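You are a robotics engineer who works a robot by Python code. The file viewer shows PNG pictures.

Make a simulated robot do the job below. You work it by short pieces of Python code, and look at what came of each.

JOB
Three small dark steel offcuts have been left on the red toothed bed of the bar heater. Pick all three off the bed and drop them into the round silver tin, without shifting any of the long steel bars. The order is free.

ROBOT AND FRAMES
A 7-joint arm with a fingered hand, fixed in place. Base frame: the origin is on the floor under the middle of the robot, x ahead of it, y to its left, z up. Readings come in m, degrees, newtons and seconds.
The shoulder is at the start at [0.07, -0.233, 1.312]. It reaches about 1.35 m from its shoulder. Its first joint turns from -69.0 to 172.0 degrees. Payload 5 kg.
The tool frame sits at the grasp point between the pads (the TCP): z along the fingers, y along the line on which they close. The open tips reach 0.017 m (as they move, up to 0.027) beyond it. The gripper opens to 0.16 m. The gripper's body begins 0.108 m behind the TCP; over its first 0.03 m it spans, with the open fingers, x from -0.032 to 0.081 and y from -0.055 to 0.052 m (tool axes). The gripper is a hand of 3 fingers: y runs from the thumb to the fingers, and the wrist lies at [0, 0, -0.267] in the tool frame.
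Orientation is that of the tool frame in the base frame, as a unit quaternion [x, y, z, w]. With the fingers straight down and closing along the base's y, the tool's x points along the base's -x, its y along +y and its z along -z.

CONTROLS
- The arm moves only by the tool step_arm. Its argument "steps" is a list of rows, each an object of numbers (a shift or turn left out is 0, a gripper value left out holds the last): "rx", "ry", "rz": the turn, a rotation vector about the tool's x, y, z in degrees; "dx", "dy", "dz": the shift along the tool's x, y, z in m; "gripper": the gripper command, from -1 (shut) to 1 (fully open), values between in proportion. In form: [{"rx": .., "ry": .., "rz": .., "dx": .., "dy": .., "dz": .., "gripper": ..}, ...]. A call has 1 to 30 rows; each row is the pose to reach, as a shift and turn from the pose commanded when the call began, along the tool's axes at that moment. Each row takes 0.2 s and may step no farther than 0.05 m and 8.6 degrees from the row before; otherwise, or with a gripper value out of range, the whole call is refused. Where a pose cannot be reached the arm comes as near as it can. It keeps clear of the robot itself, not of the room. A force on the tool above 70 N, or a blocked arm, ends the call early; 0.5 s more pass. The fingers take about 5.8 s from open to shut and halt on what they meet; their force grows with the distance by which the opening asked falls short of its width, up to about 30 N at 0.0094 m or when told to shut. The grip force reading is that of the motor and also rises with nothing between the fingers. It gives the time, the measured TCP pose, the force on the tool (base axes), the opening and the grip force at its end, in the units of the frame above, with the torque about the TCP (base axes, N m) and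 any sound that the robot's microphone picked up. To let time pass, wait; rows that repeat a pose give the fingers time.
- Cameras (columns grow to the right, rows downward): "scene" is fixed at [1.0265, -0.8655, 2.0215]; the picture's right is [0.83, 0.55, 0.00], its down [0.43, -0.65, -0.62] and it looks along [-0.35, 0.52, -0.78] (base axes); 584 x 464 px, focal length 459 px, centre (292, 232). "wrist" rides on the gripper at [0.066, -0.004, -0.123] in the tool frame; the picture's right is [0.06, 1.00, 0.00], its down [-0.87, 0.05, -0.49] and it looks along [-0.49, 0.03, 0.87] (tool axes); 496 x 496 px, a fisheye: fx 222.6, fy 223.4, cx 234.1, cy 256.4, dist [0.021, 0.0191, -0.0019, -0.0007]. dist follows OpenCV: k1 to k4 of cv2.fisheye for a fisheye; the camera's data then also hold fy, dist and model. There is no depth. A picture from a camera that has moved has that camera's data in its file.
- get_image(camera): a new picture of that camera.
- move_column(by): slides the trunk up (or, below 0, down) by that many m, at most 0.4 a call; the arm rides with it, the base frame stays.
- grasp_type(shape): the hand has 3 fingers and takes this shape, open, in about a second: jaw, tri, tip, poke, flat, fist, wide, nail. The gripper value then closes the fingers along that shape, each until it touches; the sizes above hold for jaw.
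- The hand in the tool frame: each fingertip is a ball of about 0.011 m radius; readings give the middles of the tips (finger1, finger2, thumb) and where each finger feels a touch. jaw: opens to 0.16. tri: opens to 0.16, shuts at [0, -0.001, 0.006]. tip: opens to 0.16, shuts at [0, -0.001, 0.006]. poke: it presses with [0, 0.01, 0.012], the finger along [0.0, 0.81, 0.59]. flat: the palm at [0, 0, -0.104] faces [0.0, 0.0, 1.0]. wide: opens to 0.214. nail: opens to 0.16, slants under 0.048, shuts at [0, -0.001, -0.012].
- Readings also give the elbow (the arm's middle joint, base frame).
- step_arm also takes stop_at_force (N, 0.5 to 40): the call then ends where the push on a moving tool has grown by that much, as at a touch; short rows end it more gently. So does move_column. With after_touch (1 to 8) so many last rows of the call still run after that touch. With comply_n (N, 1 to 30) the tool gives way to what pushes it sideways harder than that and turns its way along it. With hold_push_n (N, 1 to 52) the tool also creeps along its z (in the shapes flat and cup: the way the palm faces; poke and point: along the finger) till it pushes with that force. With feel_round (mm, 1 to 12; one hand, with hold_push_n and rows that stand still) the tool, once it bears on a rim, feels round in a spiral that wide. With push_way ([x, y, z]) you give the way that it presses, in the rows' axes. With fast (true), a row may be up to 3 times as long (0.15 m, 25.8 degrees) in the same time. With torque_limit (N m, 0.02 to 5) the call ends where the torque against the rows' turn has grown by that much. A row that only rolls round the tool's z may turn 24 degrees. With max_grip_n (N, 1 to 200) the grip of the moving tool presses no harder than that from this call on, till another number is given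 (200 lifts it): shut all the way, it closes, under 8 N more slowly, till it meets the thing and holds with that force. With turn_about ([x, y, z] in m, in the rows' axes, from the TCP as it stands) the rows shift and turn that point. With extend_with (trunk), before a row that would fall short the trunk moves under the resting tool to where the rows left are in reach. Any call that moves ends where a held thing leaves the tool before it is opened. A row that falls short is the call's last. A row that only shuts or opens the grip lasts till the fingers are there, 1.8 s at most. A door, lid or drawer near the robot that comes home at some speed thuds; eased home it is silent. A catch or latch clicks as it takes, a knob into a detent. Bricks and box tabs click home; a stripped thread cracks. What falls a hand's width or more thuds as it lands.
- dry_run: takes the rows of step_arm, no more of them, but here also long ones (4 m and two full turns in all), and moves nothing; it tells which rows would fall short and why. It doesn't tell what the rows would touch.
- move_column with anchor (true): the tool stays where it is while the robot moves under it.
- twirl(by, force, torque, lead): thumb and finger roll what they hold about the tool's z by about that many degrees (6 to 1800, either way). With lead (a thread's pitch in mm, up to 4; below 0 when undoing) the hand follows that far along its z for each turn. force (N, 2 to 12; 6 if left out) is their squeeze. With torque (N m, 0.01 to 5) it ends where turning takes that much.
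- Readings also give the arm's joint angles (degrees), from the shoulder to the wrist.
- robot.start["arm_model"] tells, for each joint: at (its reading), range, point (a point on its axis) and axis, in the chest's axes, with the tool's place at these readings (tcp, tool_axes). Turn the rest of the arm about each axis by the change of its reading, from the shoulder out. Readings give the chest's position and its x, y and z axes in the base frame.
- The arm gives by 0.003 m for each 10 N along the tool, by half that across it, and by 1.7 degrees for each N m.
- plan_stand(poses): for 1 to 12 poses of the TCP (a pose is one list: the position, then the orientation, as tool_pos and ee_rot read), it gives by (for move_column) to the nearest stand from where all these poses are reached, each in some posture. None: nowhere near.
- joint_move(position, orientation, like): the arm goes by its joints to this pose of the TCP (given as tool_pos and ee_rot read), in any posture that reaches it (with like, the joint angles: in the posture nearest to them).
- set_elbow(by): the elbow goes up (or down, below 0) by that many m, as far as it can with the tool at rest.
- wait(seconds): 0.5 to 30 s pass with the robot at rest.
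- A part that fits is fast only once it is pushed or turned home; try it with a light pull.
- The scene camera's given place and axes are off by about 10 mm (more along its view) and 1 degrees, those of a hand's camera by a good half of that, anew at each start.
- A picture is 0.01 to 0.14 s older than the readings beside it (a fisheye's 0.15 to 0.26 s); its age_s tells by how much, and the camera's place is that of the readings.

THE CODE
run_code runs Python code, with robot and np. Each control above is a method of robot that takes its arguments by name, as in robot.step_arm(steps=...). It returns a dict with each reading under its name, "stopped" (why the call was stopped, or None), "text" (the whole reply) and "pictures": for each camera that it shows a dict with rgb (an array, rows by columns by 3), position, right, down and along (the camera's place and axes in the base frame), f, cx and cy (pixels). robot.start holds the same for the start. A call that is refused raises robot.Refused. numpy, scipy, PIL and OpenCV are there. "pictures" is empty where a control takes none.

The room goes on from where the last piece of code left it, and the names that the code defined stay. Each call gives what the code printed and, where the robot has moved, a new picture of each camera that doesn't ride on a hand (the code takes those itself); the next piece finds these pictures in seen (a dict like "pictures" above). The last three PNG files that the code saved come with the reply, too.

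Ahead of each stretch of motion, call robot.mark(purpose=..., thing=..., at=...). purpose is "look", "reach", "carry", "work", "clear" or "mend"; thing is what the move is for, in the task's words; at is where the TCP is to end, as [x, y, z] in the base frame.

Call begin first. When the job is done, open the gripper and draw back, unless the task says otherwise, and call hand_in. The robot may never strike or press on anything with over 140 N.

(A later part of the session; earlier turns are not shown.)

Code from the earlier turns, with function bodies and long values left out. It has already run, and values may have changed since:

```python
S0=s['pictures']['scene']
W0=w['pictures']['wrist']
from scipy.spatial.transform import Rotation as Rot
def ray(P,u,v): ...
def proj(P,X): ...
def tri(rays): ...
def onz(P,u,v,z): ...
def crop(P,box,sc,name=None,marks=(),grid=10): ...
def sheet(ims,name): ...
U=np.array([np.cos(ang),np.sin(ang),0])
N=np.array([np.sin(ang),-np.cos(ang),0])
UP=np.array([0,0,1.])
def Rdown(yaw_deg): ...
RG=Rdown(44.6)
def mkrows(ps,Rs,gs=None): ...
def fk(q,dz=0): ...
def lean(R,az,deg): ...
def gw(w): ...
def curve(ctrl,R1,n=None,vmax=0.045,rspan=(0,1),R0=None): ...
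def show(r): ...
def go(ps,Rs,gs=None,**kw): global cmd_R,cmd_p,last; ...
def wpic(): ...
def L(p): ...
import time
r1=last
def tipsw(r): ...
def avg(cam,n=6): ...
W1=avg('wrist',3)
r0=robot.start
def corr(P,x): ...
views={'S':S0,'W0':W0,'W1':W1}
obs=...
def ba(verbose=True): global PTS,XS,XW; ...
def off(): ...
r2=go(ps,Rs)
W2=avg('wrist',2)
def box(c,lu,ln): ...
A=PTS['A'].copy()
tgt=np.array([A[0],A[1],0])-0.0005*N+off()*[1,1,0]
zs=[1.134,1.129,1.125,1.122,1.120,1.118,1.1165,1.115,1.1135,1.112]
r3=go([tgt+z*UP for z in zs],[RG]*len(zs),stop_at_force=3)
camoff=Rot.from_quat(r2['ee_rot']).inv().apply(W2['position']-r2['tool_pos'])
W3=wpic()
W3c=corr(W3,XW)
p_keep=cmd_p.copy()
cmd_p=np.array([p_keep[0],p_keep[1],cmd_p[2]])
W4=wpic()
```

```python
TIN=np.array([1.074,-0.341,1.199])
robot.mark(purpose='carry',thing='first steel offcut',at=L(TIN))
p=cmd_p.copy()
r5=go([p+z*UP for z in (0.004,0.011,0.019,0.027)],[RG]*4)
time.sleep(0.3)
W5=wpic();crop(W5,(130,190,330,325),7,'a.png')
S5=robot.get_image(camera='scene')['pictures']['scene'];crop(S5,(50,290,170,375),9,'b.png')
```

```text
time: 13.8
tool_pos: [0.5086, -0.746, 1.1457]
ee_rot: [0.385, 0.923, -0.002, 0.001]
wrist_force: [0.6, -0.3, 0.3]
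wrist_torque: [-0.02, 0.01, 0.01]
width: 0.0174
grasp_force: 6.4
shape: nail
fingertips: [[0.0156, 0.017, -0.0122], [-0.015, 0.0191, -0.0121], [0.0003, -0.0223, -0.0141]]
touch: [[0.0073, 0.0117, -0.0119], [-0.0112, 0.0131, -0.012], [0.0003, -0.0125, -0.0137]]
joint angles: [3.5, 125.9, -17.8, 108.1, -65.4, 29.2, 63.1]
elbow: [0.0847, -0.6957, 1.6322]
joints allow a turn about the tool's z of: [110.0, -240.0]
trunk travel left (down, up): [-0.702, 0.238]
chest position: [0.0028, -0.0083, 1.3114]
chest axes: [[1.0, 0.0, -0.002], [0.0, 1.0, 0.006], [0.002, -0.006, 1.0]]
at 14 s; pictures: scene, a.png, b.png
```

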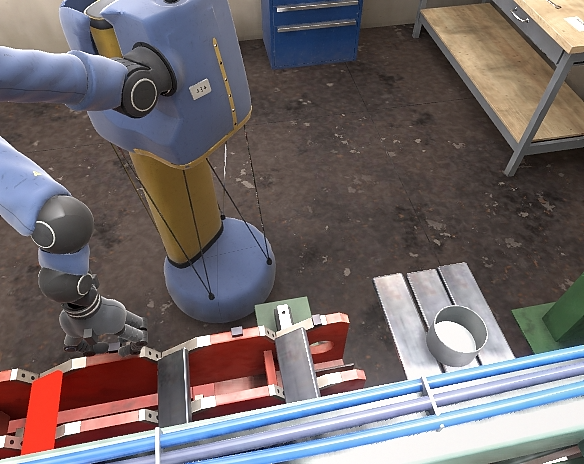

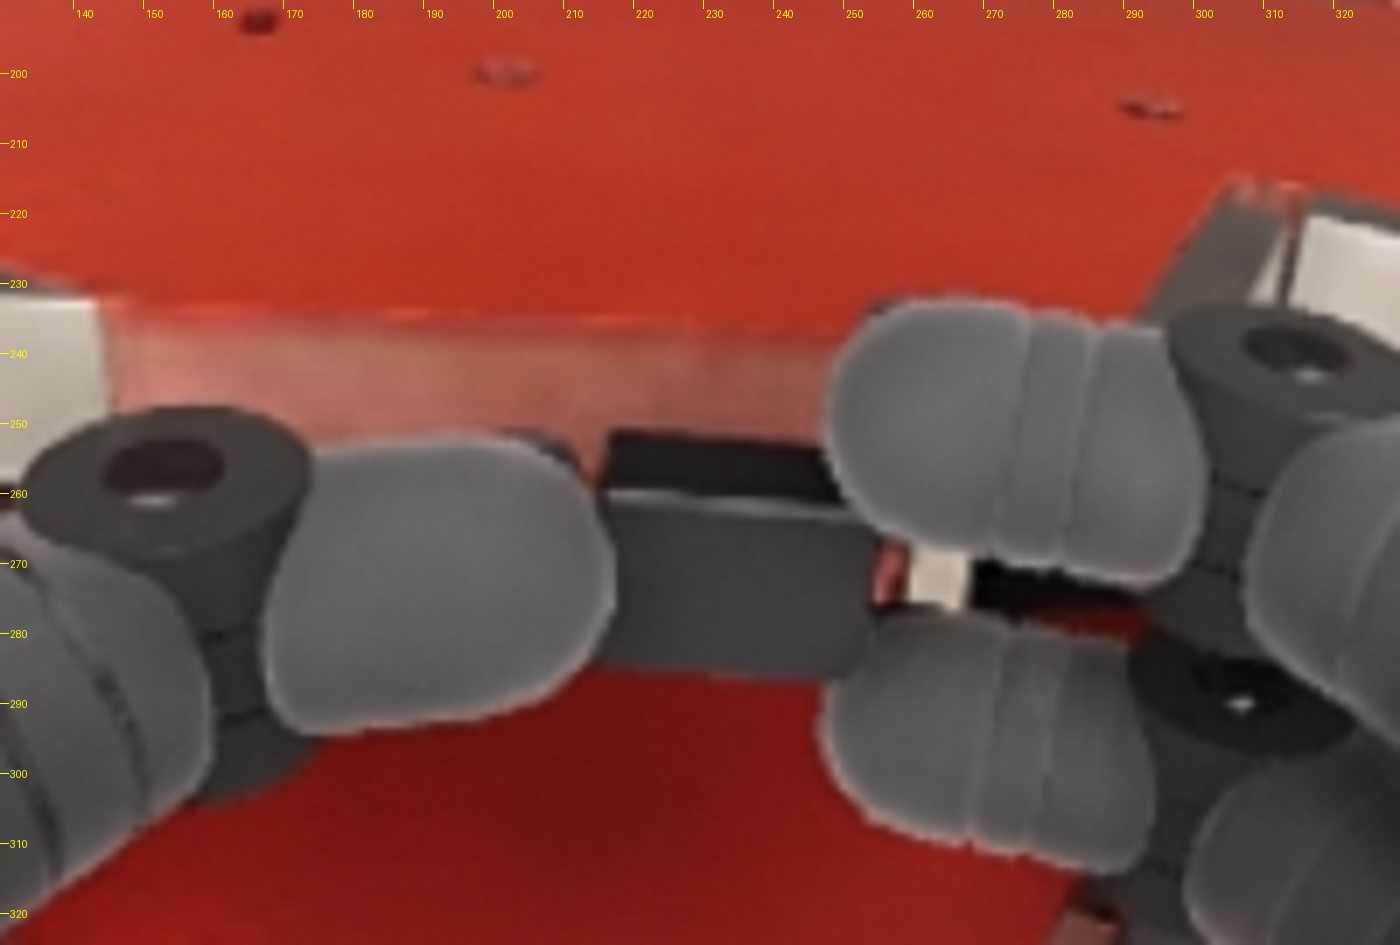

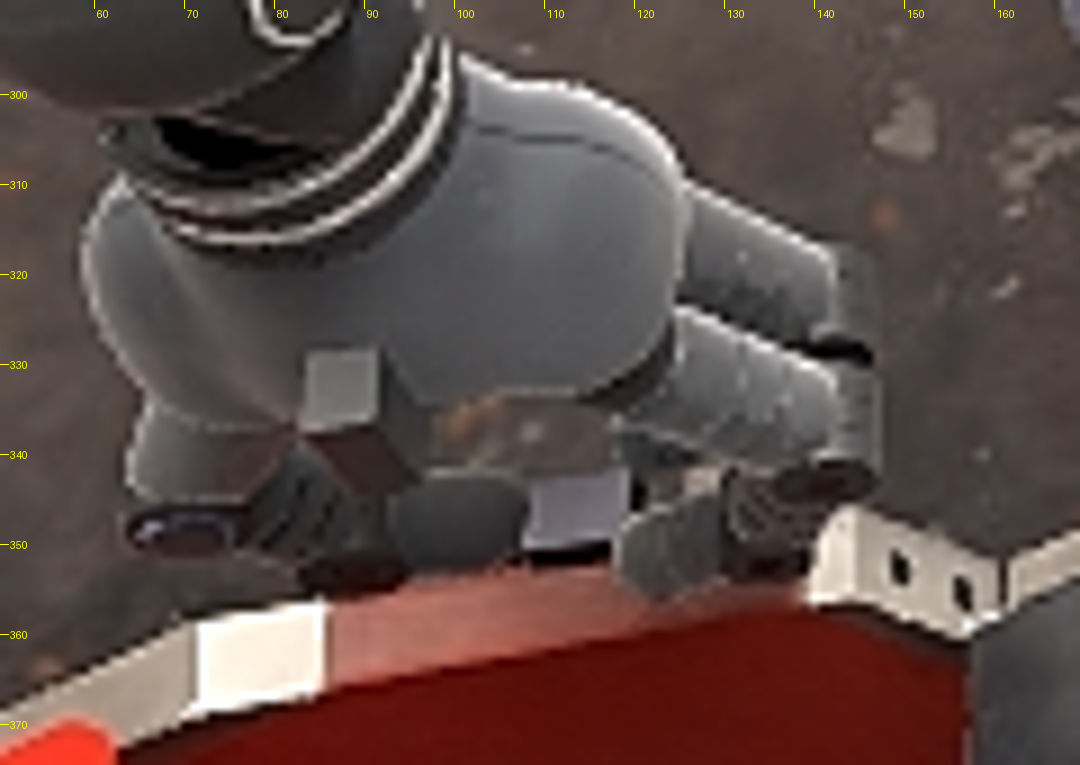

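```python
RT=lean(Rdown(85),-5,33)
over=TIN+0.032*UP-RT.apply([0,0,-0.006])*[1,1,0]
ps,Rs=curve([cmd_p,cmd_p+0.13*UP,over+0.07*UP-0.12*U-0.03*N,over],RT,n=26,rspan=(0.08,0.92))
print(np.round(ps,3))
d=robot.dry_run(steps=mkrows(ps+[over-0.02*UP],Rs+[RT]));print(d['text'])
if 'every row' in d['text']:
    r6=go(ps,Rs)
    time.sleep(0.4)
    W6=wpic();W6c=corr(W6,XW)
    circ=lambda c,r:[c+r*np.array([np.cos(a),np.sin(a),0]) for a in np.linspace(0,2*np.pi,24,endpoint=False)]
    crop(W6,(100,130,380,370),5,'a.png',marks=[proj(W6c,p) for p in circ(TIN,0.051)],grid=20)
```

```text
[[ 0.509 -0.746  1.154]
 [ 0.513 -0.743  1.167]
 [ 0.521 -0.737  1.18 ]
 [ 0.534 -0.728  1.194]
 [ 0.551 -0.715  1.207]
 [ 0.571 -0.7    1.218]
 [ 0.595 -0.683  1.228]
 [ 0.621 -0.664  1.237]
 [ 0.649 -0.643  1.245]
 [ 0.679 -0.621  1.252]
 [ 0.711 -0.598  1.257]
 [ 0.743 -0.575  1.262]
 [ 0.776 -0.551  1.265]
 [ 0.809 -0.527  1.268]
 [ 0.842 -0.503  1.269]
 [ 0.874 -0.481  1.269]
 [ 0.905 -0.459  1.268]
 [ 0.934 -0.438  1.266]
 [ 0.961 -0.419  1.264]
 [ 0.987 -0.401  1.26 ]
 [ 1.009 -0.385  1.256]
 [ 1.029 -0.372  1.251]
 [ 1.046 -0.361  1.246]
 [ 1.06  -0.352  1.24 ]
 [ 1.07  -0.346  1.235]
 [ 1.077 -0.341  1.231]]
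every row is in reach
fingertips at the last pose, as now bent (base frame): [[1.059, -0.323, 1.212], [1.084, -0.323, 1.228], [1.067, -0.362, 1.221]]
time: 19.5
tool_pos: [1.0761, -0.3422, 1.2292]
ee_rot: [0.041, 0.958, -0.013, 0.283]
wrist_force: [0.4, 0.1, 0.1]
wrist_torque: [-0.03, -0.03, -0.01]
width: 0.0174
grasp_force: 6.4
shape: nail
fingertips: [[0.0156, 0.017, -0.0122], [-0.015, 0.0191, -0.0121], [0.0003, -0.0223, -0.0141]]
touch: [[0.0074, 0.012, -0.012], [-0.0103, 0.0112, -0.0125], [0.0005, -0.0127, -0.014]]
joint angles: [-58.5, 146.6, 59.0, 74.6, -60.8, 4.6, 47.3]
elbow: [0.4946, -0.5148, 1.5508]
joints allow a turn about the tool's z of: [130.0, -220.0]
trunk travel left (down, up): [-0.702, 0.238]
chest position: [0.0073, -0.0063, 1.3106]
chest axes: [[1.0, -0.0001, -0.0056], [0.0001, 1.0, 0.0042], [0.0056, -0.0042, 1.0]]
at 19 s; pictures: scene, a.png
```

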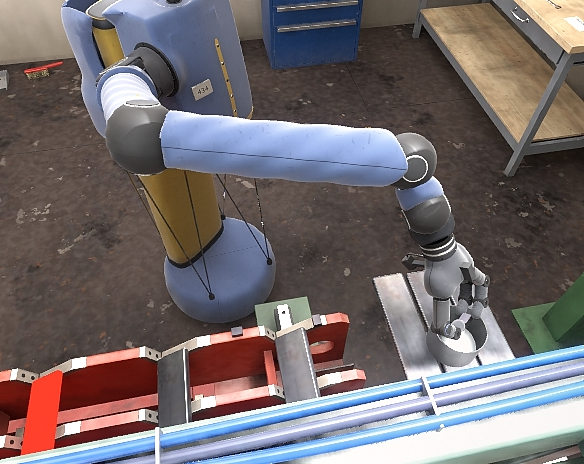

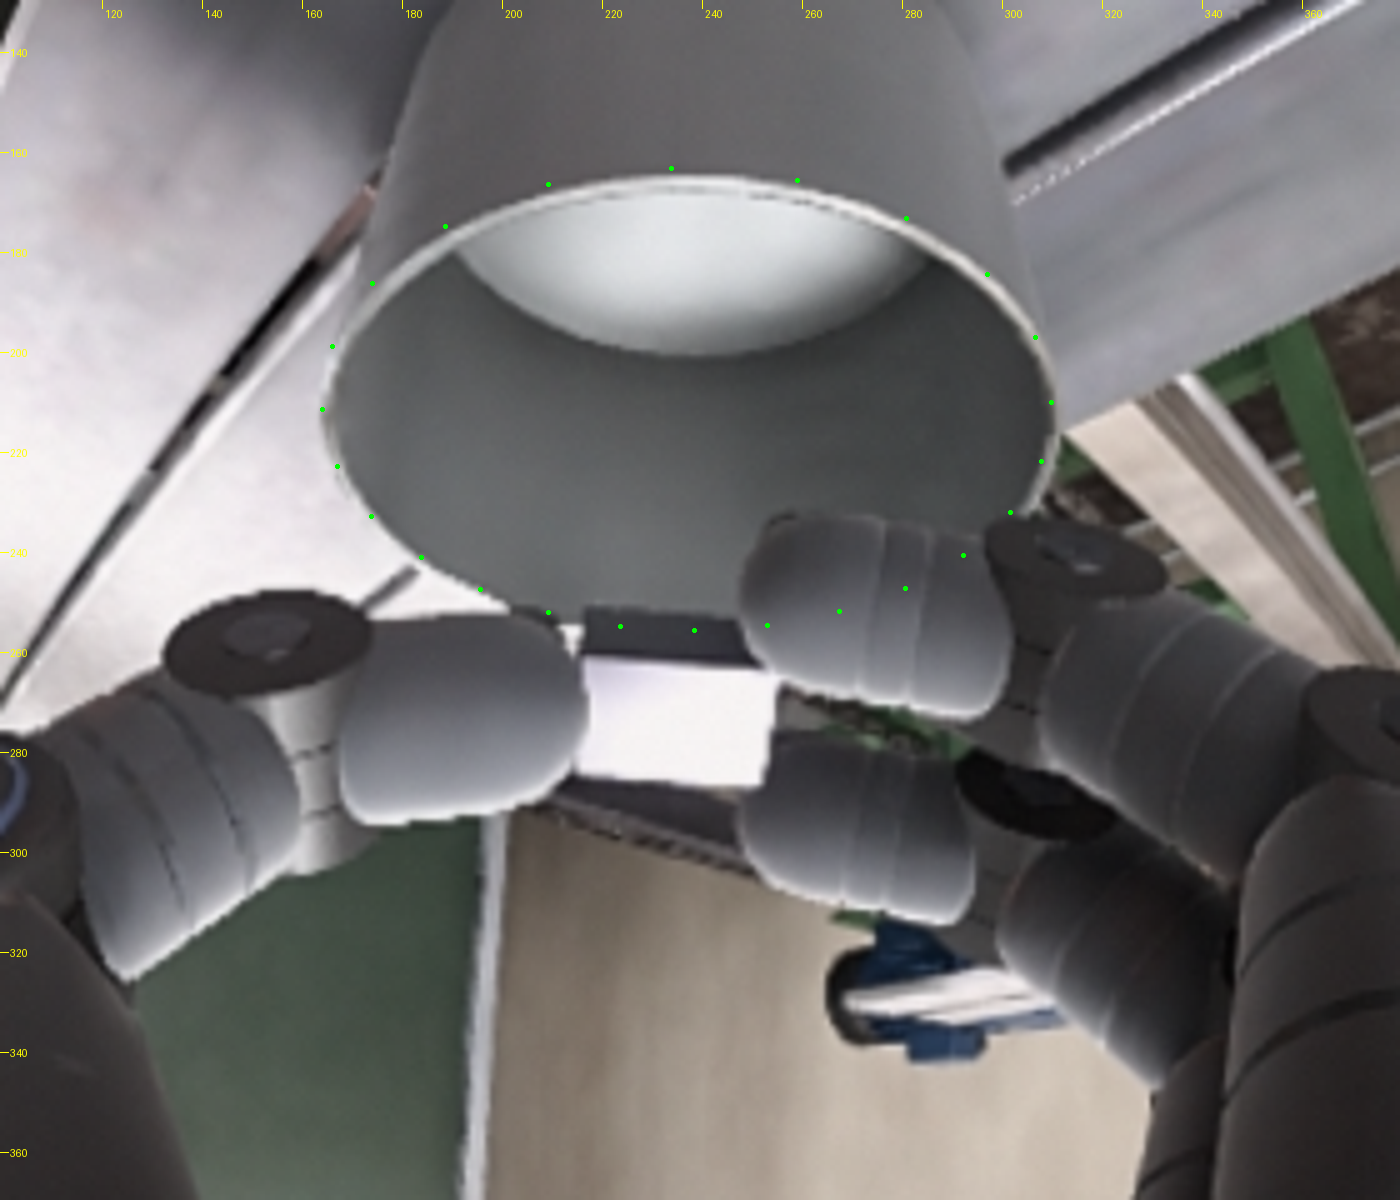

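```python
DROP=over-0.016*UP
robot.mark(purpose='carry',thing='first steel offcut',at=L(DROP))
r=go([over-0.008*UP,DROP],[RT]*2)
robot.mark(purpose='clear',thing='first steel offcut',at=L(DROP))
r7=go([DROP]*2,[RT]*2,[gw(0.035)]*2)
time.sleep(0.5)
W7=wpic();W7c=corr(W7,XW)
crop(W7,(100,130,380,370),4,'a.png',marks=[proj(W7c,p) for p in circ(TIN,0.051)],grid=20)
S7=robot.get_image(camera='scene')['pictures']['scene'];crop(S7,(400,270,510,380),8,'b.png')
```

```text
time: 20.2
tool_pos: [1.0765, -0.3418, 1.2123]
ee_rot: [0.042, 0.958, -0.014, 0.284]
wrist_force: [-0.1, 0.5, -0.6]
wrist_torque: [-0.03, -0.02, -0.01]
width: 0.0176
grasp_force: 6.5
shape: nail
fingertips: [[0.0156, 0.017, -0.0122], [-0.015, 0.0191, -0.0121], [0.0003, -0.0223, -0.0141]]
touch: [[0.0069, 0.0129, -0.0115], [-0.0106, 0.0114, -0.0122], [0.0003, -0.0112, -0.0138]]
joint angles: [-59.3, 146.4, 58.5, 75.3, -59.7, 3.8, 47.8]
elbow: [0.4959, -0.5158, 1.5426]
joints allow a turn about the tool's z of: [130.0, -220.0]
trunk travel left (down, up): [-0.702, 0.238]
chest position: [0.0071, -0.0063, 1.3108]
chest axes: [[1.0, 0.0001, -0.0054], [-0.0001, 1.0, 0.0043], [0.0054, -0.0043, 1.0]]
time: 21.8
tool_pos: [1.0763, -0.3415, 1.2127]
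ee_rot: [0.041, 0.958, -0.013, 0.284]
wrist_force: [0.2, 0.6, 0.2]
mean force: [0.25, 0.12, -0.07]
wrist_torque: [0.01, 0.0, 0.0]
width: 0.034
grasp_force: 0.0
shape: nail
fingertips: [[0.0149, 0.028, -0.0121], [-0.0153, 0.0279, -0.0125], [-0.0004, -0.0305, -0.014]]
joint angles: [-59.3, 146.4, 58.5, 75.3, -59.7, 3.8, 47.8]
elbow: [0.4959, -0.5158, 1.5426]
joints allow a turn about the tool's z of: [130.0, -220.0]
trunk travel left (down, up): [-0.702, 0.238]
chest position: [0.0069, -0.0061, 1.3108]
chest axes: [[1.0, 0.0, -0.0052], [0.0, 1.0, 0.0041], [0.0052, -0.0041, 1.0]]
at 22 s; pictures: scene, a.png, b.png
```

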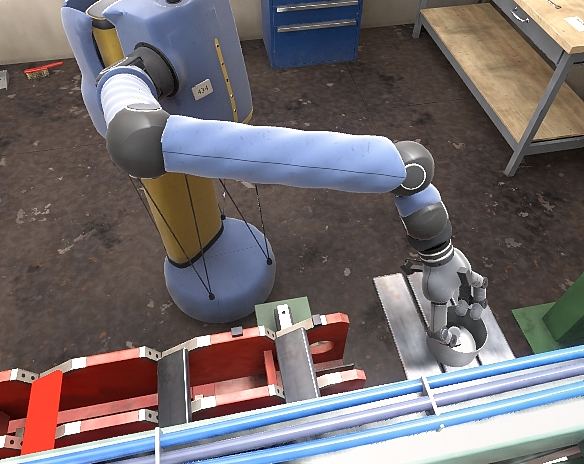

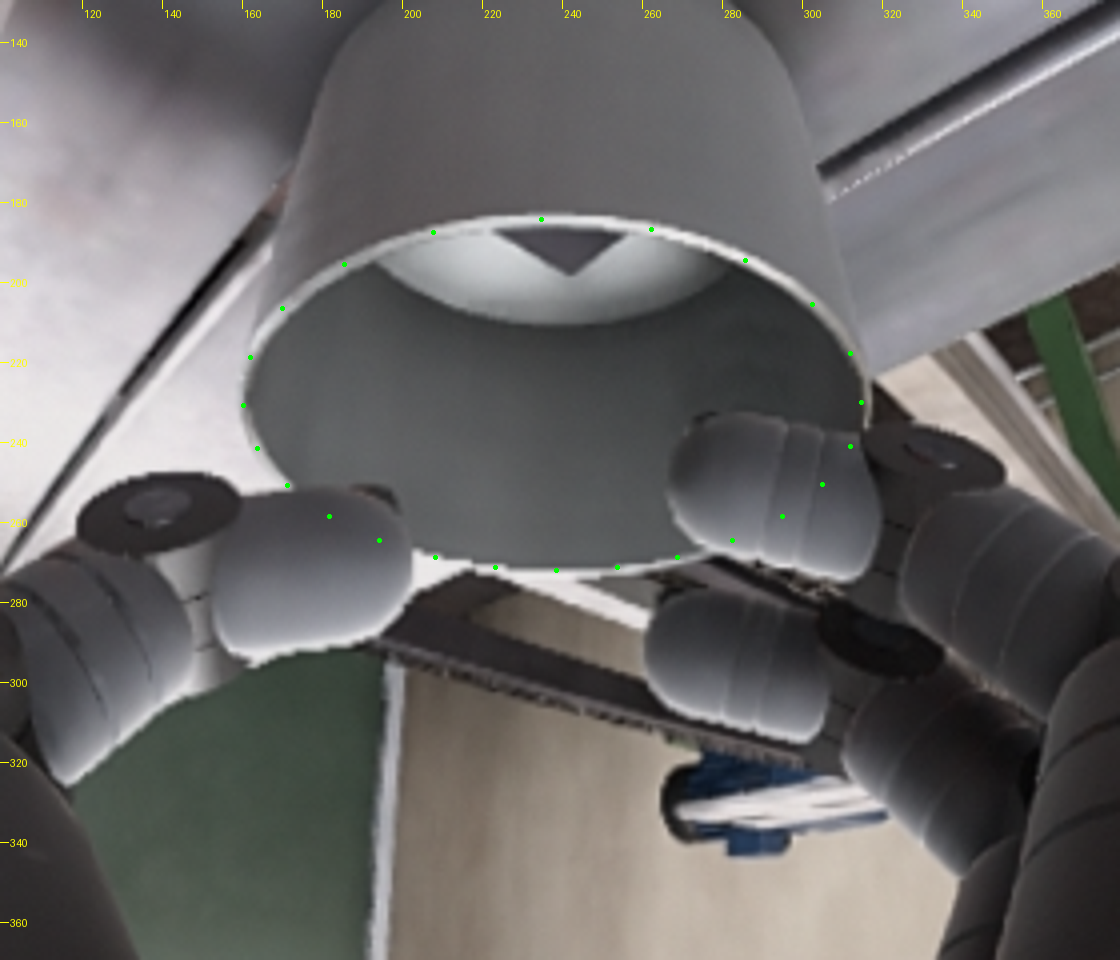

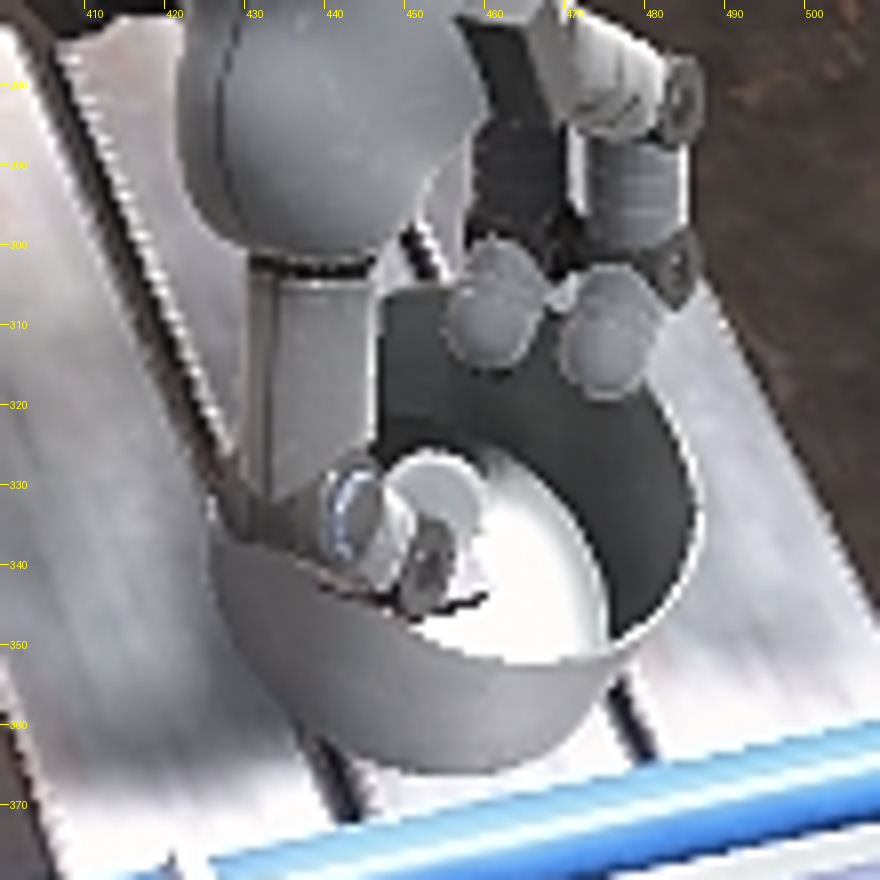

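```python
B=np.array([0.6828,-0.5700,1.132])
hov=np.array([B[0],B[1],1.143])
robot.mark(purpose='reach',thing='second steel offcut',at=L([B[0],B[1],1.119]))
ps,Rs=curve([cmd_p,cmd_p+0.09*UP-0.06*U-0.03*N,hov+0.15*UP,hov],RG,n=20,rspan=(0.12,0.85))
d=robot.dry_run(steps=mkrows(ps,Rs));print(d['text'])
def toolcam(P,r):
    Rr=Rot.from_quat(r['ee_rot']);Q=dict(P)
    Q['position']=np.array([0.0655,-0.0039,-0.1236])
    for k in('right','down','along'):Q[k]=np.mean([Rot.from_quat(rr['ee_rot']).inv().apply(PP[k]) for PP,rr in((W0,r0),(W1,r1),(W2,r2))],0)
    return corr(Q,XW)
if 'every row' in d['text']:
    r8=go(ps,Rs)
    time.sleep(0.4)
    W8=wpic();W8c=corr(W8,XW);TC=toolcam(W8,r8)
    crop(W8,(130,190,330,325),7,'a.png',marks=[proj(TC,t) for t in r8['fingertips']]+[proj(W8c,t) for t in box(B,.023,.0177)])
    crop(W8,(380,225,470,300),12,'b.png')
```

```text
every row is in reach
fingertips at the last pose, as now bent (base frame): [[0.691, -0.539, 1.154], [0.712, -0.561, 1.154], [0.66, -0.591, 1.156]]
time: 26.2
tool_pos: [0.6829, -0.5697, 1.1416]
ee_rot: [0.384, 0.923, 0.001, -0.001]
wrist_force: [0.9, 0.7, 0.6]
wrist_torque: [0.0, -0.02, 0.01]
width: 0.0344
grasp_force: 0.1
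shape: nail
fingertips: [[0.0149, 0.028, -0.0121], [-0.0153, 0.0279, -0.0125], [-0.0004, -0.0305, -0.014]]
joint angles: [-27.2, 128.7, 19.4, 104.0, -67.8, 29.1, 80.9]
elbow: [0.2664, -0.664, 1.6183]
joints allow a turn about the tool's z of: [90.0, -260.0]
trunk travel left (down, up): [-0.702, 0.238]
chest position: [0.0055, -0.0089, 1.3104]
chest axes: [[1.0, -0.0001, -0.0035], [0.0001, 1.0, 0.0056], [0.0035, -0.0056, 1.0]]
at 26 s; pictures: scene, a.png, b.png
```

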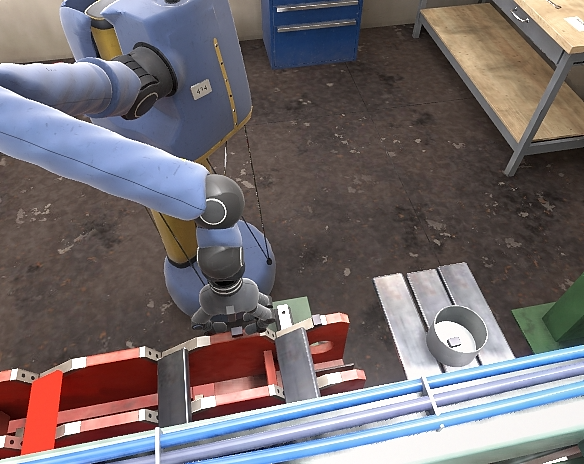

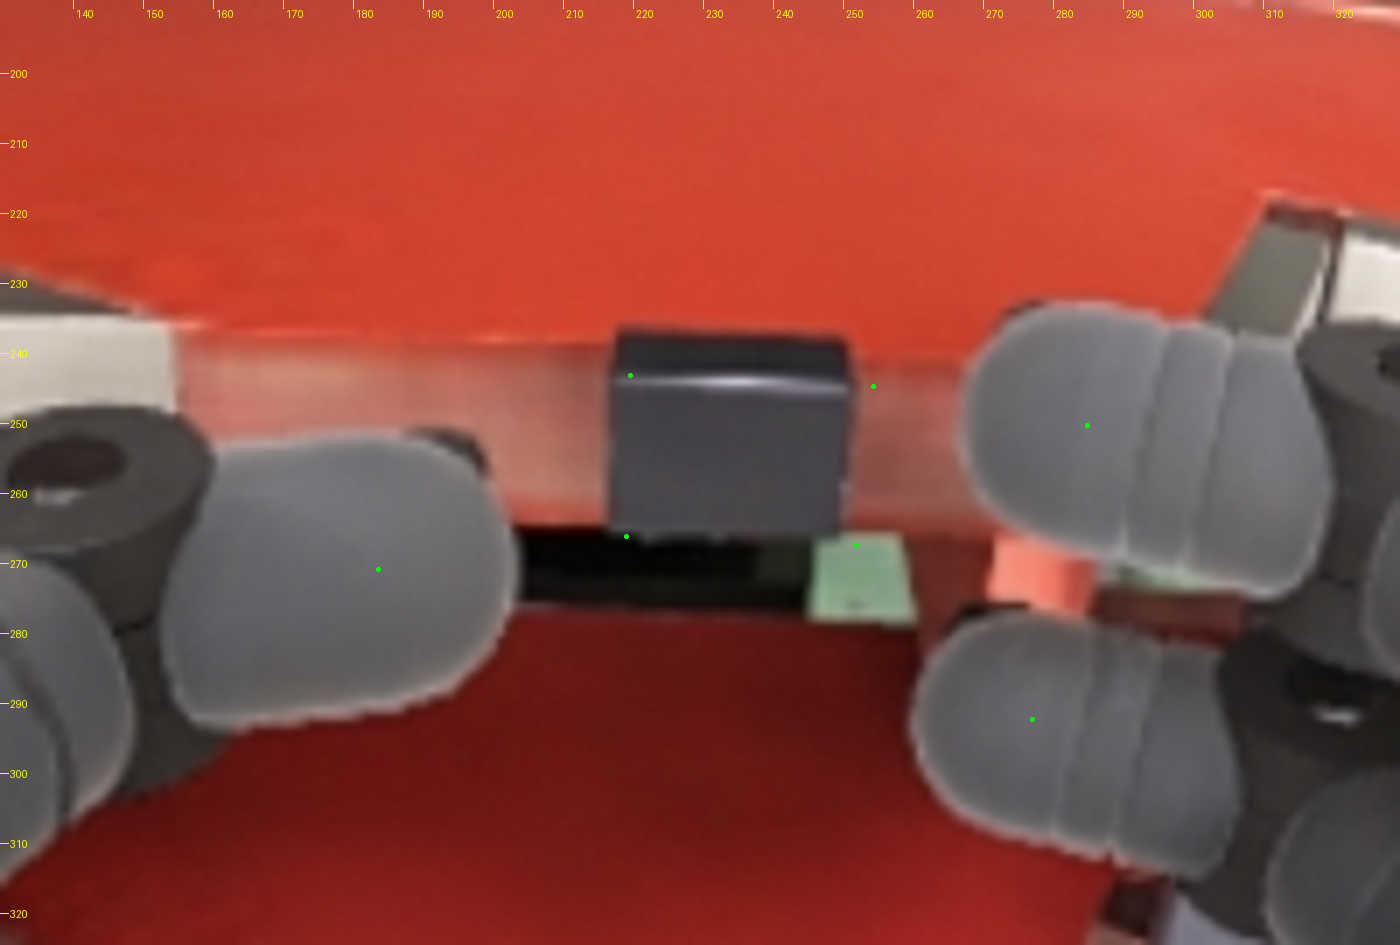

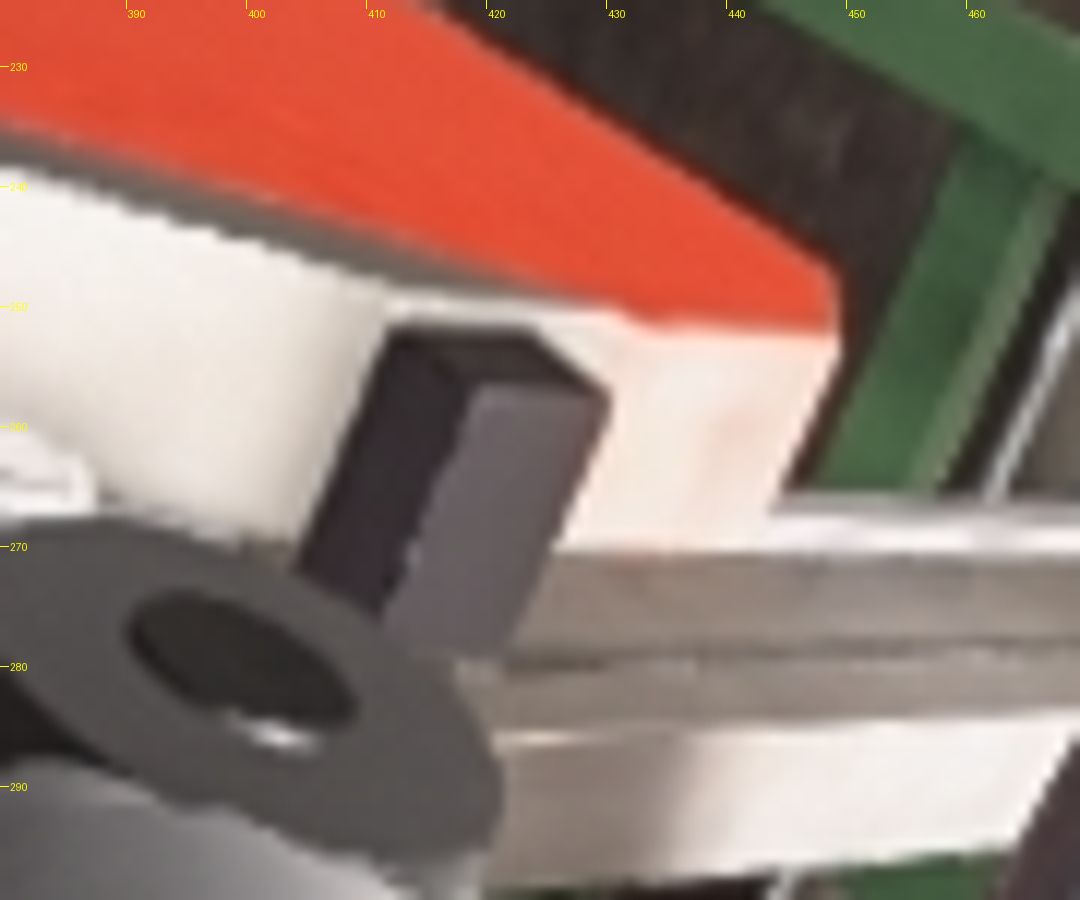

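```python
print('A at W2',onz(TC,234.9,257.8,1.1395-1.1315),'A at W3',onz(TC,231.4,271.6,1.117-1.1315))
c=onz(TC,233.6,255.1,0.011);print(c)
sh=RG.apply([c[0]+0.0003,c[1]+0.0007,0]);print(sh)
assert np.linalg.norm(sh)<0.004
tgt=(cmd_p+sh)*[1,1,0]
zs=[1.138,1.133,1.128,1.124,1.121,1.119,1.1175,1.116,1.1145,1.113,1.1115]
r9=go([tgt+z*UP for z in zs],[RG]*len(zs),stop_at_force=3)
cmd_R=RG;cmd_p=tgt+cmd_p[2]*UP
W9=wpic()
ims=[crop(W9,(170,220,310,320),5)]
if r9['stopped'] and r9['tool_pos'][2]<1.121:
    r10=go([cmd_p]*3,[RG]*3,[-1]*3,max_grip_n=6,hold_push_n=2)
    cmd_p=tgt+cmd_p[2]*UP
    ims.append(crop(wpic(),(170,220,310,320),5))
sheet(ims,'a.png')
```

```text
A at W2 [-0.00270226  0.00046861  0.008     ] A at W3 [ 0.00075909 -0.00213773 -0.0145    ]
[-0.00231362 -0.00039963  0.011     ]
[ 0.00162774 -0.00122284  0.        ]
time: 28.4
tool_pos: [0.6847, -0.5706, 1.1183]
ee_rot: [0.384, 0.923, 0.001, 0.0]
wrist_force: [-1.1, -0.8, 1.9]
wrist_torque: [-0.02, -0.01, 0.01]
width: 0.0345
grasp_force: 0.1
shape: nail
fingertips: [[0.0149, 0.028, -0.0121], [-0.0154, 0.0272, -0.0124], [0.0, -0.0293, -0.0141]]
touch: [-, [-0.0115, 0.0213, -0.0014], [0.0003, -0.0295, -0.0011]]
joint angles: [-28.8, 128.1, 19.3, 104.3, -66.4, 27.5, 81.5]
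elbow: [0.2732, -0.6652, 1.6081]
joints allow a turn about the tool's z of: [90.0, -260.0]
trunk travel left (down, up): [-0.702, 0.238]
chest position: [0.0051, -0.0086, 1.3104]
chest axes: [[1.0, 0.0, -0.0032], [0.0, 1.0, 0.0054], [0.0032, -0.0054, 1.0]]
stopped in row 9: the force on the tool changed by as much as was asked; the commanded pose now lies on the row's line, as far along as the tool got
time: 30.1
tool_pos: [0.6843, -0.5707, 1.1178]
ee_rot: [0.384, 0.923, 0.001, 0.0]
wrist_force: [0.7, 0.7, 1.9]
mean force: [0.13, -0.1, 1.17]
wrist_torque: [0.02, -0.04, -0.01]
width: 0.018
grasp_force: 6.2
shape: nail
fingertips: [[0.0151, 0.0183, -0.0118], [-0.0146, 0.0185, -0.0116], [0.0, -0.0218, -0.014]]
touch: [[0.0095, 0.0122, -0.0115], [-0.0094, 0.0132, -0.0068], [-0.0001, -0.0136, -0.012]]
joint angles: [-28.8, 128.0, 19.2, 104.5, -66.3, 27.4, 81.5]
elbow: [0.272, -0.6693, 1.6069]
joints allow a turn about the tool's z of: [90.0, -260.0]
trunk travel left (down, up): [-0.702, 0.238]
chest position: [0.0052, -0.0086, 1.3105]
chest axes: [[1.0, 0.0001, -0.0033], [0.0, 1.0, 0.0054], [0.0033, -0.0054, 1.0]]
at 30 s; pictures: scene, a.png
```

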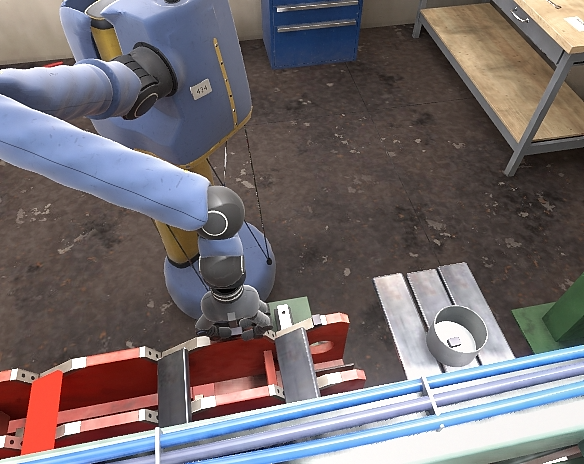

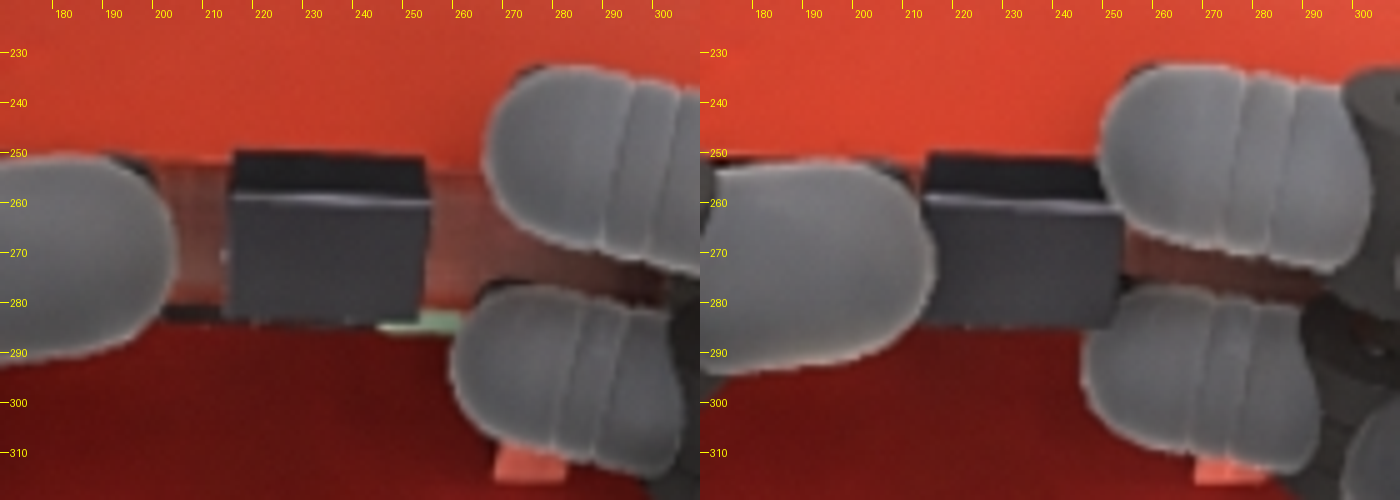

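```python
def carry(thing,D,n):
    robot.mark(purpose='carry',thing=thing,at=L(D))
    p=cmd_p.copy(); lift=[p+z*UP for z in (0.004,0.011,0.019)]
    ps,Rs=curve([lift[-1],lift[-1]+0.13*UP,D+0.085*UP-0.06*U-0.02*N,D],RT,n=n,rspan=(0.08,0.88))
    ps=lift+ps;Rs=[RG]*3+Rs
    d=robot.dry_run(steps=mkrows(ps,Rs));print(d['text'])
    assert 'every row' in d['text']
    print(np.round(ps[-9:],3))
    r=go(ps,Rs)
    ims=[crop(wpic(),(130,140,350,330),3,grid=20)]
    if not r['stopped'] and r['grasp_force']>3 and np.linalg.norm(np.array(r['tool_pos'])-D)<0.008:
        robot.mark(purpose='clear',thing=thing,at=L(D))
        go([D]*2,[RT]*2,[gw(0.032)]*2)
        time.sleep(0.4)
        ims.append(crop(wpic(),(130,140,350,330),3,grid=20))
    sheet(ims,'a.png')
carry('second steel offcut',DROP+[-0.010,0,0],20)
```

```text
every row is in reach
fingertips at the last pose, as now bent (base frame): [[1.049, -0.322, 1.216], [1.074, -0.323, 1.232], [1.057, -0.362, 1.226]]
[[ 0.919 -0.428  1.262]
 [ 0.948 -0.41   1.261]
 [ 0.976 -0.394  1.258]
 [ 1.    -0.379  1.253]
 [ 1.022 -0.366  1.247]
 [ 1.04  -0.356  1.239]
 [ 1.053 -0.349  1.23 ]
 [ 1.062 -0.344  1.222]
 [ 1.067 -0.341  1.215]]
time: 35.0
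tool_pos: [1.0663, -0.3405, 1.2126]
ee_rot: [0.044, 0.958, -0.013, 0.284]
wrist_force: [0.4, -0.4, -0.6]
wrist_torque: [-0.01, -0.01, 0.03]
width: 0.017
grasp_force: 5.5
shape: nail
fingertips: [[0.0151, 0.0183, -0.0118], [-0.0157, 0.0178, -0.0119], [0.0002, -0.022, -0.0126]]
touch: [[0.0081, 0.0119, -0.0123], [-0.0102, 0.0109, -0.0121], [-0.0017, -0.0119, -0.0131]]
joint angles: [-56.7, 146.6, 54.1, 77.9, -57.1, 5.2, 50.8]
elbow: [0.4888, -0.5152, 1.5624]
joints allow a turn about the tool's z of: [130.0, -220.0]
trunk travel left (down, up): [-0.702, 0.238]
chest position: [0.0072, -0.0052, 1.3115]
chest axes: [[1.0, 0.0, -0.0054], [0.0, 1.0, 0.0041], [0.0054, -0.0041, 1.0]]
time: 36.4
tool_pos: [1.0661, -0.3405, 1.213]
ee_rot: [0.044, 0.958, -0.012, 0.284]
wrist_force: [0.6, 0.1, 0.2]
mean force: [-0.1, 0.16, -0.16]
wrist_torque: [0.0, 0.0, 0.0]
width: 0.0298
grasp_force: 0.1
shape: nail
fingertips: [[0.0151, 0.0271, -0.0119], [-0.0151, 0.0257, -0.0121], [0.0001, -0.0277, -0.013]]
joint angles: [-56.6, 146.6, 54.0, 77.9, -57.0, 5.2, 50.8]
elbow: [0.4888, -0.5152, 1.5624]
joints allow a turn about the tool's z of: [130.0, -220.0]
trunk travel left (down, up): [-0.702, 0.238]
chest position: [0.0069, -0.0052, 1.3115]
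chest axes: [[1.0, 0.0, -0.0052], [0.0, 1.0, 0.0041], [0.0052, -0.0041, 1.0]]
at 36 s; pictures: scene, a.png
```

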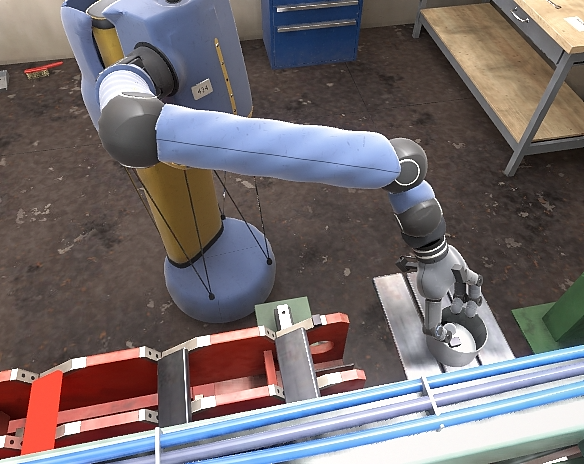

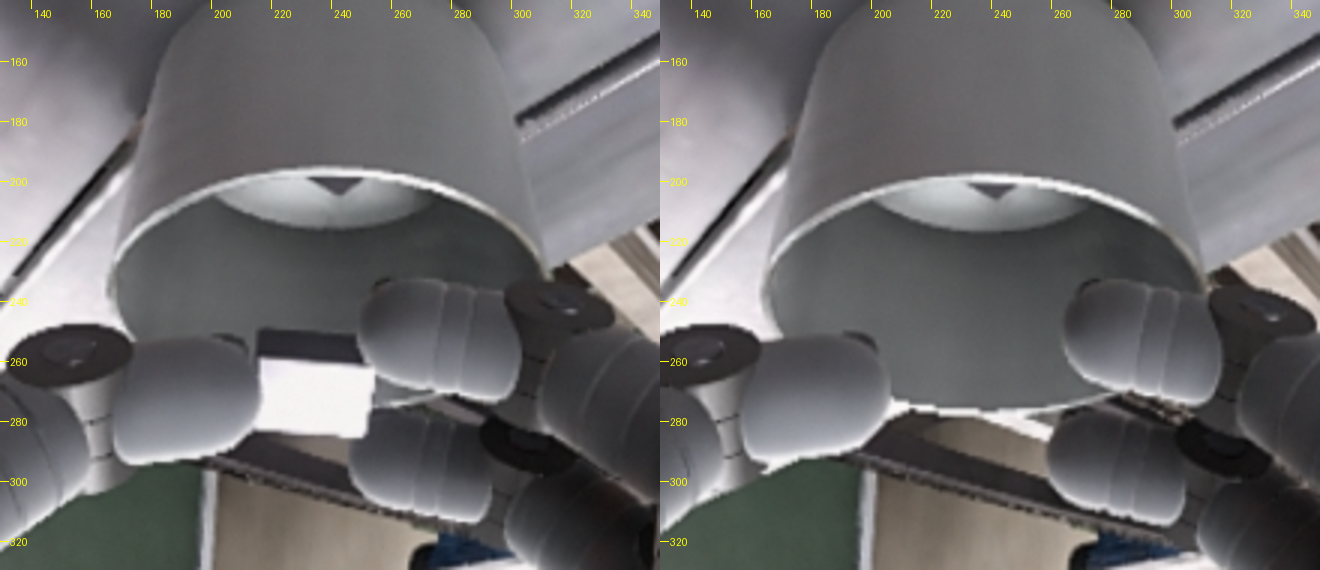

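```python
views['W8']=W8; obs['B']['W8']=(233.6,255.1); obs['C']['W8']=(420.1,267.9)
ba(False)
Sc=corr(S0,XS)
X,e=tri([ray(Sc,301.5,327),ray(corr(W0,XW),131,281),ray(corr(W8,XW),386,263)]);print(X,e,X@U,X@N)
crop(W8,(290,205,460,300),8,'a.png',marks=[proj(corr(W8,XW),X)])
sheet([crop(S0,(265,300,335,370),10,marks=[proj(Sc,X)]),crop(W0,(105,245,165,305),11,marks=[proj(corr(W0,XW),X)])],'b.png')
crop(W2,(290,205,460,300),8,'c.png')
```

```text
S [-0.0002 -0.004  -0.0048] [-0.38 -0.36 -0.2 ] W [-0.0014 -0.0048 -0.0027] [0.56 0.32 0.8 ] rms 0.6446755834688261
A [ 0.5057 -0.7449  1.1339] [0.0007 0.0007 0.0015] u,n -0.163 0.8855
B [ 0.6803 -0.5701  1.1342] [0.0008 0.0006 0.0013] u,n 0.0841 0.8836
C [ 0.8072 -0.4538  1.1318] [0.0014 0.0008 0.0014] u,n 0.2561 0.8899
h1 [ 0.5511 -0.705   1.1093] [0.0009 0.0007 0.0016] u,n -0.1026 0.8889
h2 [ 0.5583 -0.6977  1.0903] [0.001  0.0007 0.0017] u,n -0.0923 0.8887
g1 [ 0.6433 -0.3507  0.8393] [0.0019 0.0014 0.0027] u,n 0.2118 0.7014
g2 [ 0.6847 -0.3927  0.8399] [0.0023 0.0016 0.0033] u,n 0.2118 0.7604
g3 [ 0.7268 -0.4348  0.84  ] [0.0025 0.0016 0.0033] u,n 0.2122 0.8199
k1 [ 0.1306 -0.2008  0.2214] [0.0034 0.0033 0.0109] u,n -0.048 0.2347
k2 [0.2351 0.0988 0.222 ] [0.0034 0.0051 0.011 ] u,n 0.2368 0.0947
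k3 [-0.1165  0.1824  0.237 ] [0.0096 0.0088 0.0208] u,n 0.0451 -0.2116
p1 [ 0.4544 -0.7865  1.1216] [0.0006 0.001  0.0019] u,n -0.2287 0.8791
p2 [ 0.4698 -0.8023  1.1214] [0.0008 0.001  0.002 ] u,n -0.2289 0.9011
p3 [ 0.5298 -0.7102  1.1216] [0.0009 0.0007 0.0019] u,n -0.1214 0.8777
p4 [ 0.5462 -0.7253  1.1207] [0.0009 0.0007 0.0018] u,n -0.1204 0.8999
tin [ 1.0702 -0.341   1.198 ] [0.0024 0.0018 0.0026] u,n 0.5226 0.9943
[ 0.78910584 -0.47865014  1.11762514] [0.0021925773578543263, 0.003813905564461379, 0.00200794214465541] 0.22577825694195144 0.8948844414741343
at 36 s; pictures: a.png, b.png, c.png
```

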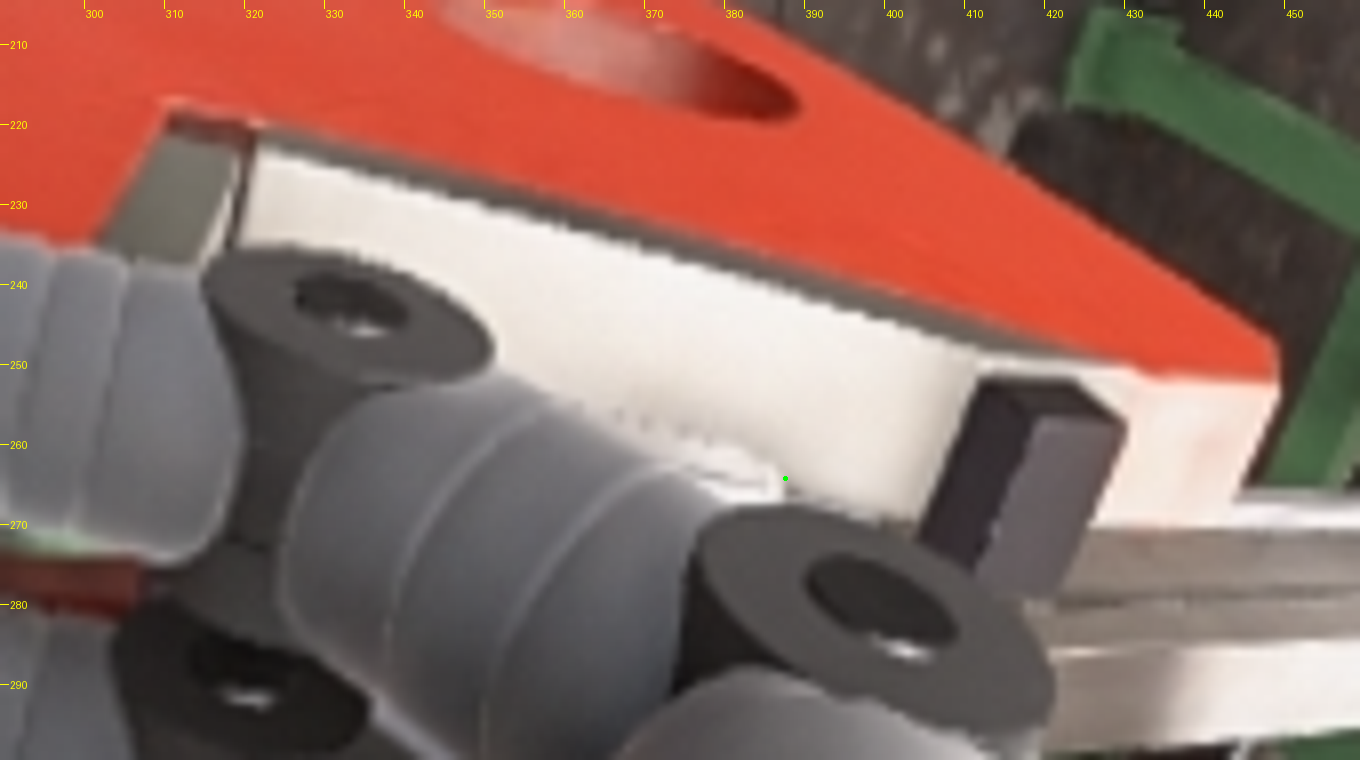

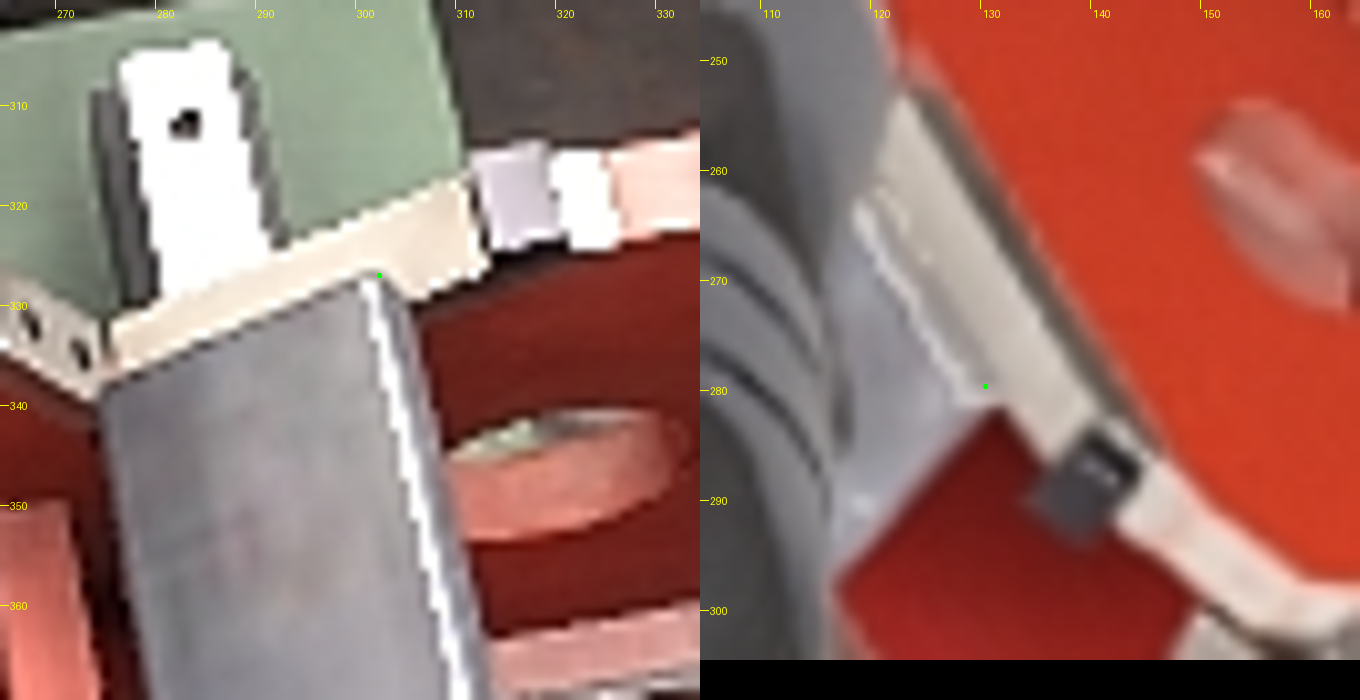

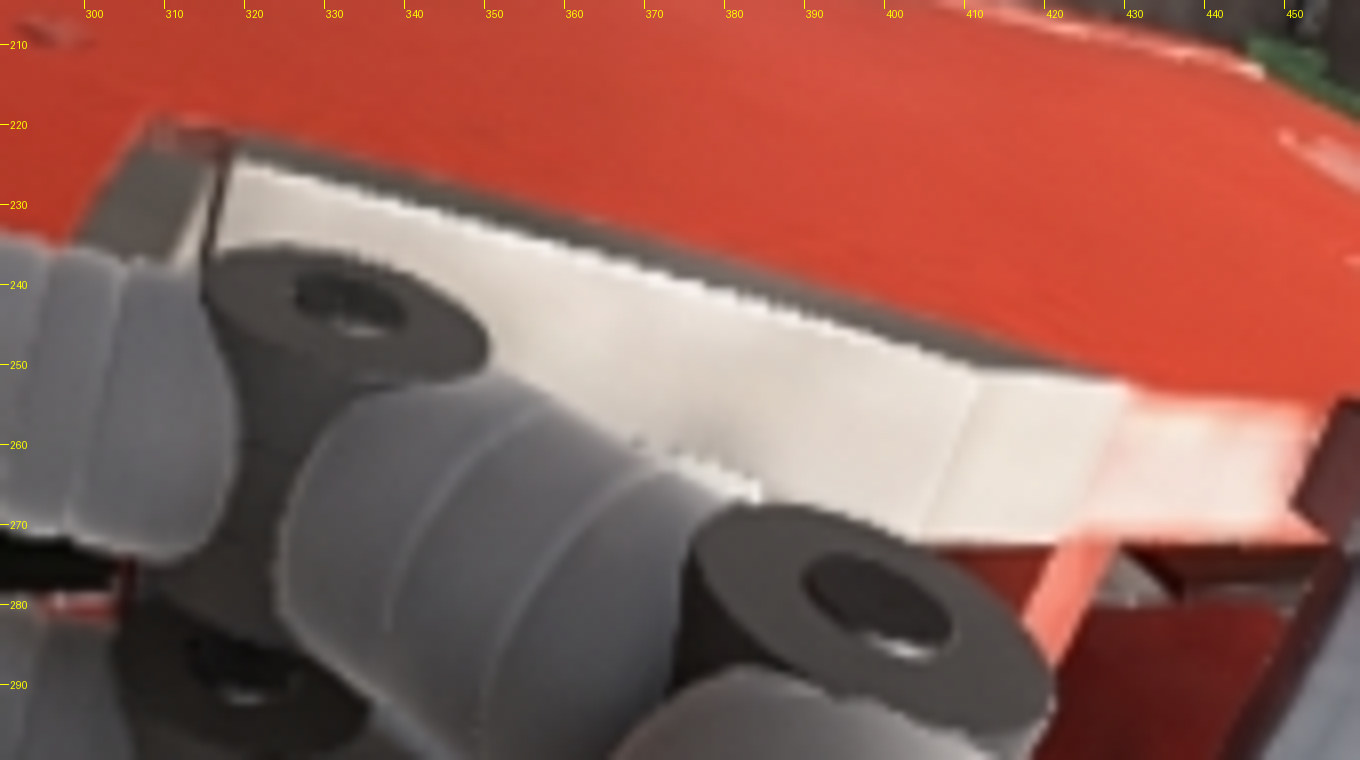

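```python
sheet([crop(W1,(315,205,385,250),10),crop(S0,(170,330,215,360),15)],'a.png')
sheet([crop(W0,(42,195,80,230),14),crop(W8,(365,245,415,275),16)],'b.png')
sheet([crop(W6,(0,0,248,248),4,grid=20,marks=[proj(corr(W6,XW),X)])],'c.png')
```

```text
at 36 s; pictures: a.png, b.png, c.png
```

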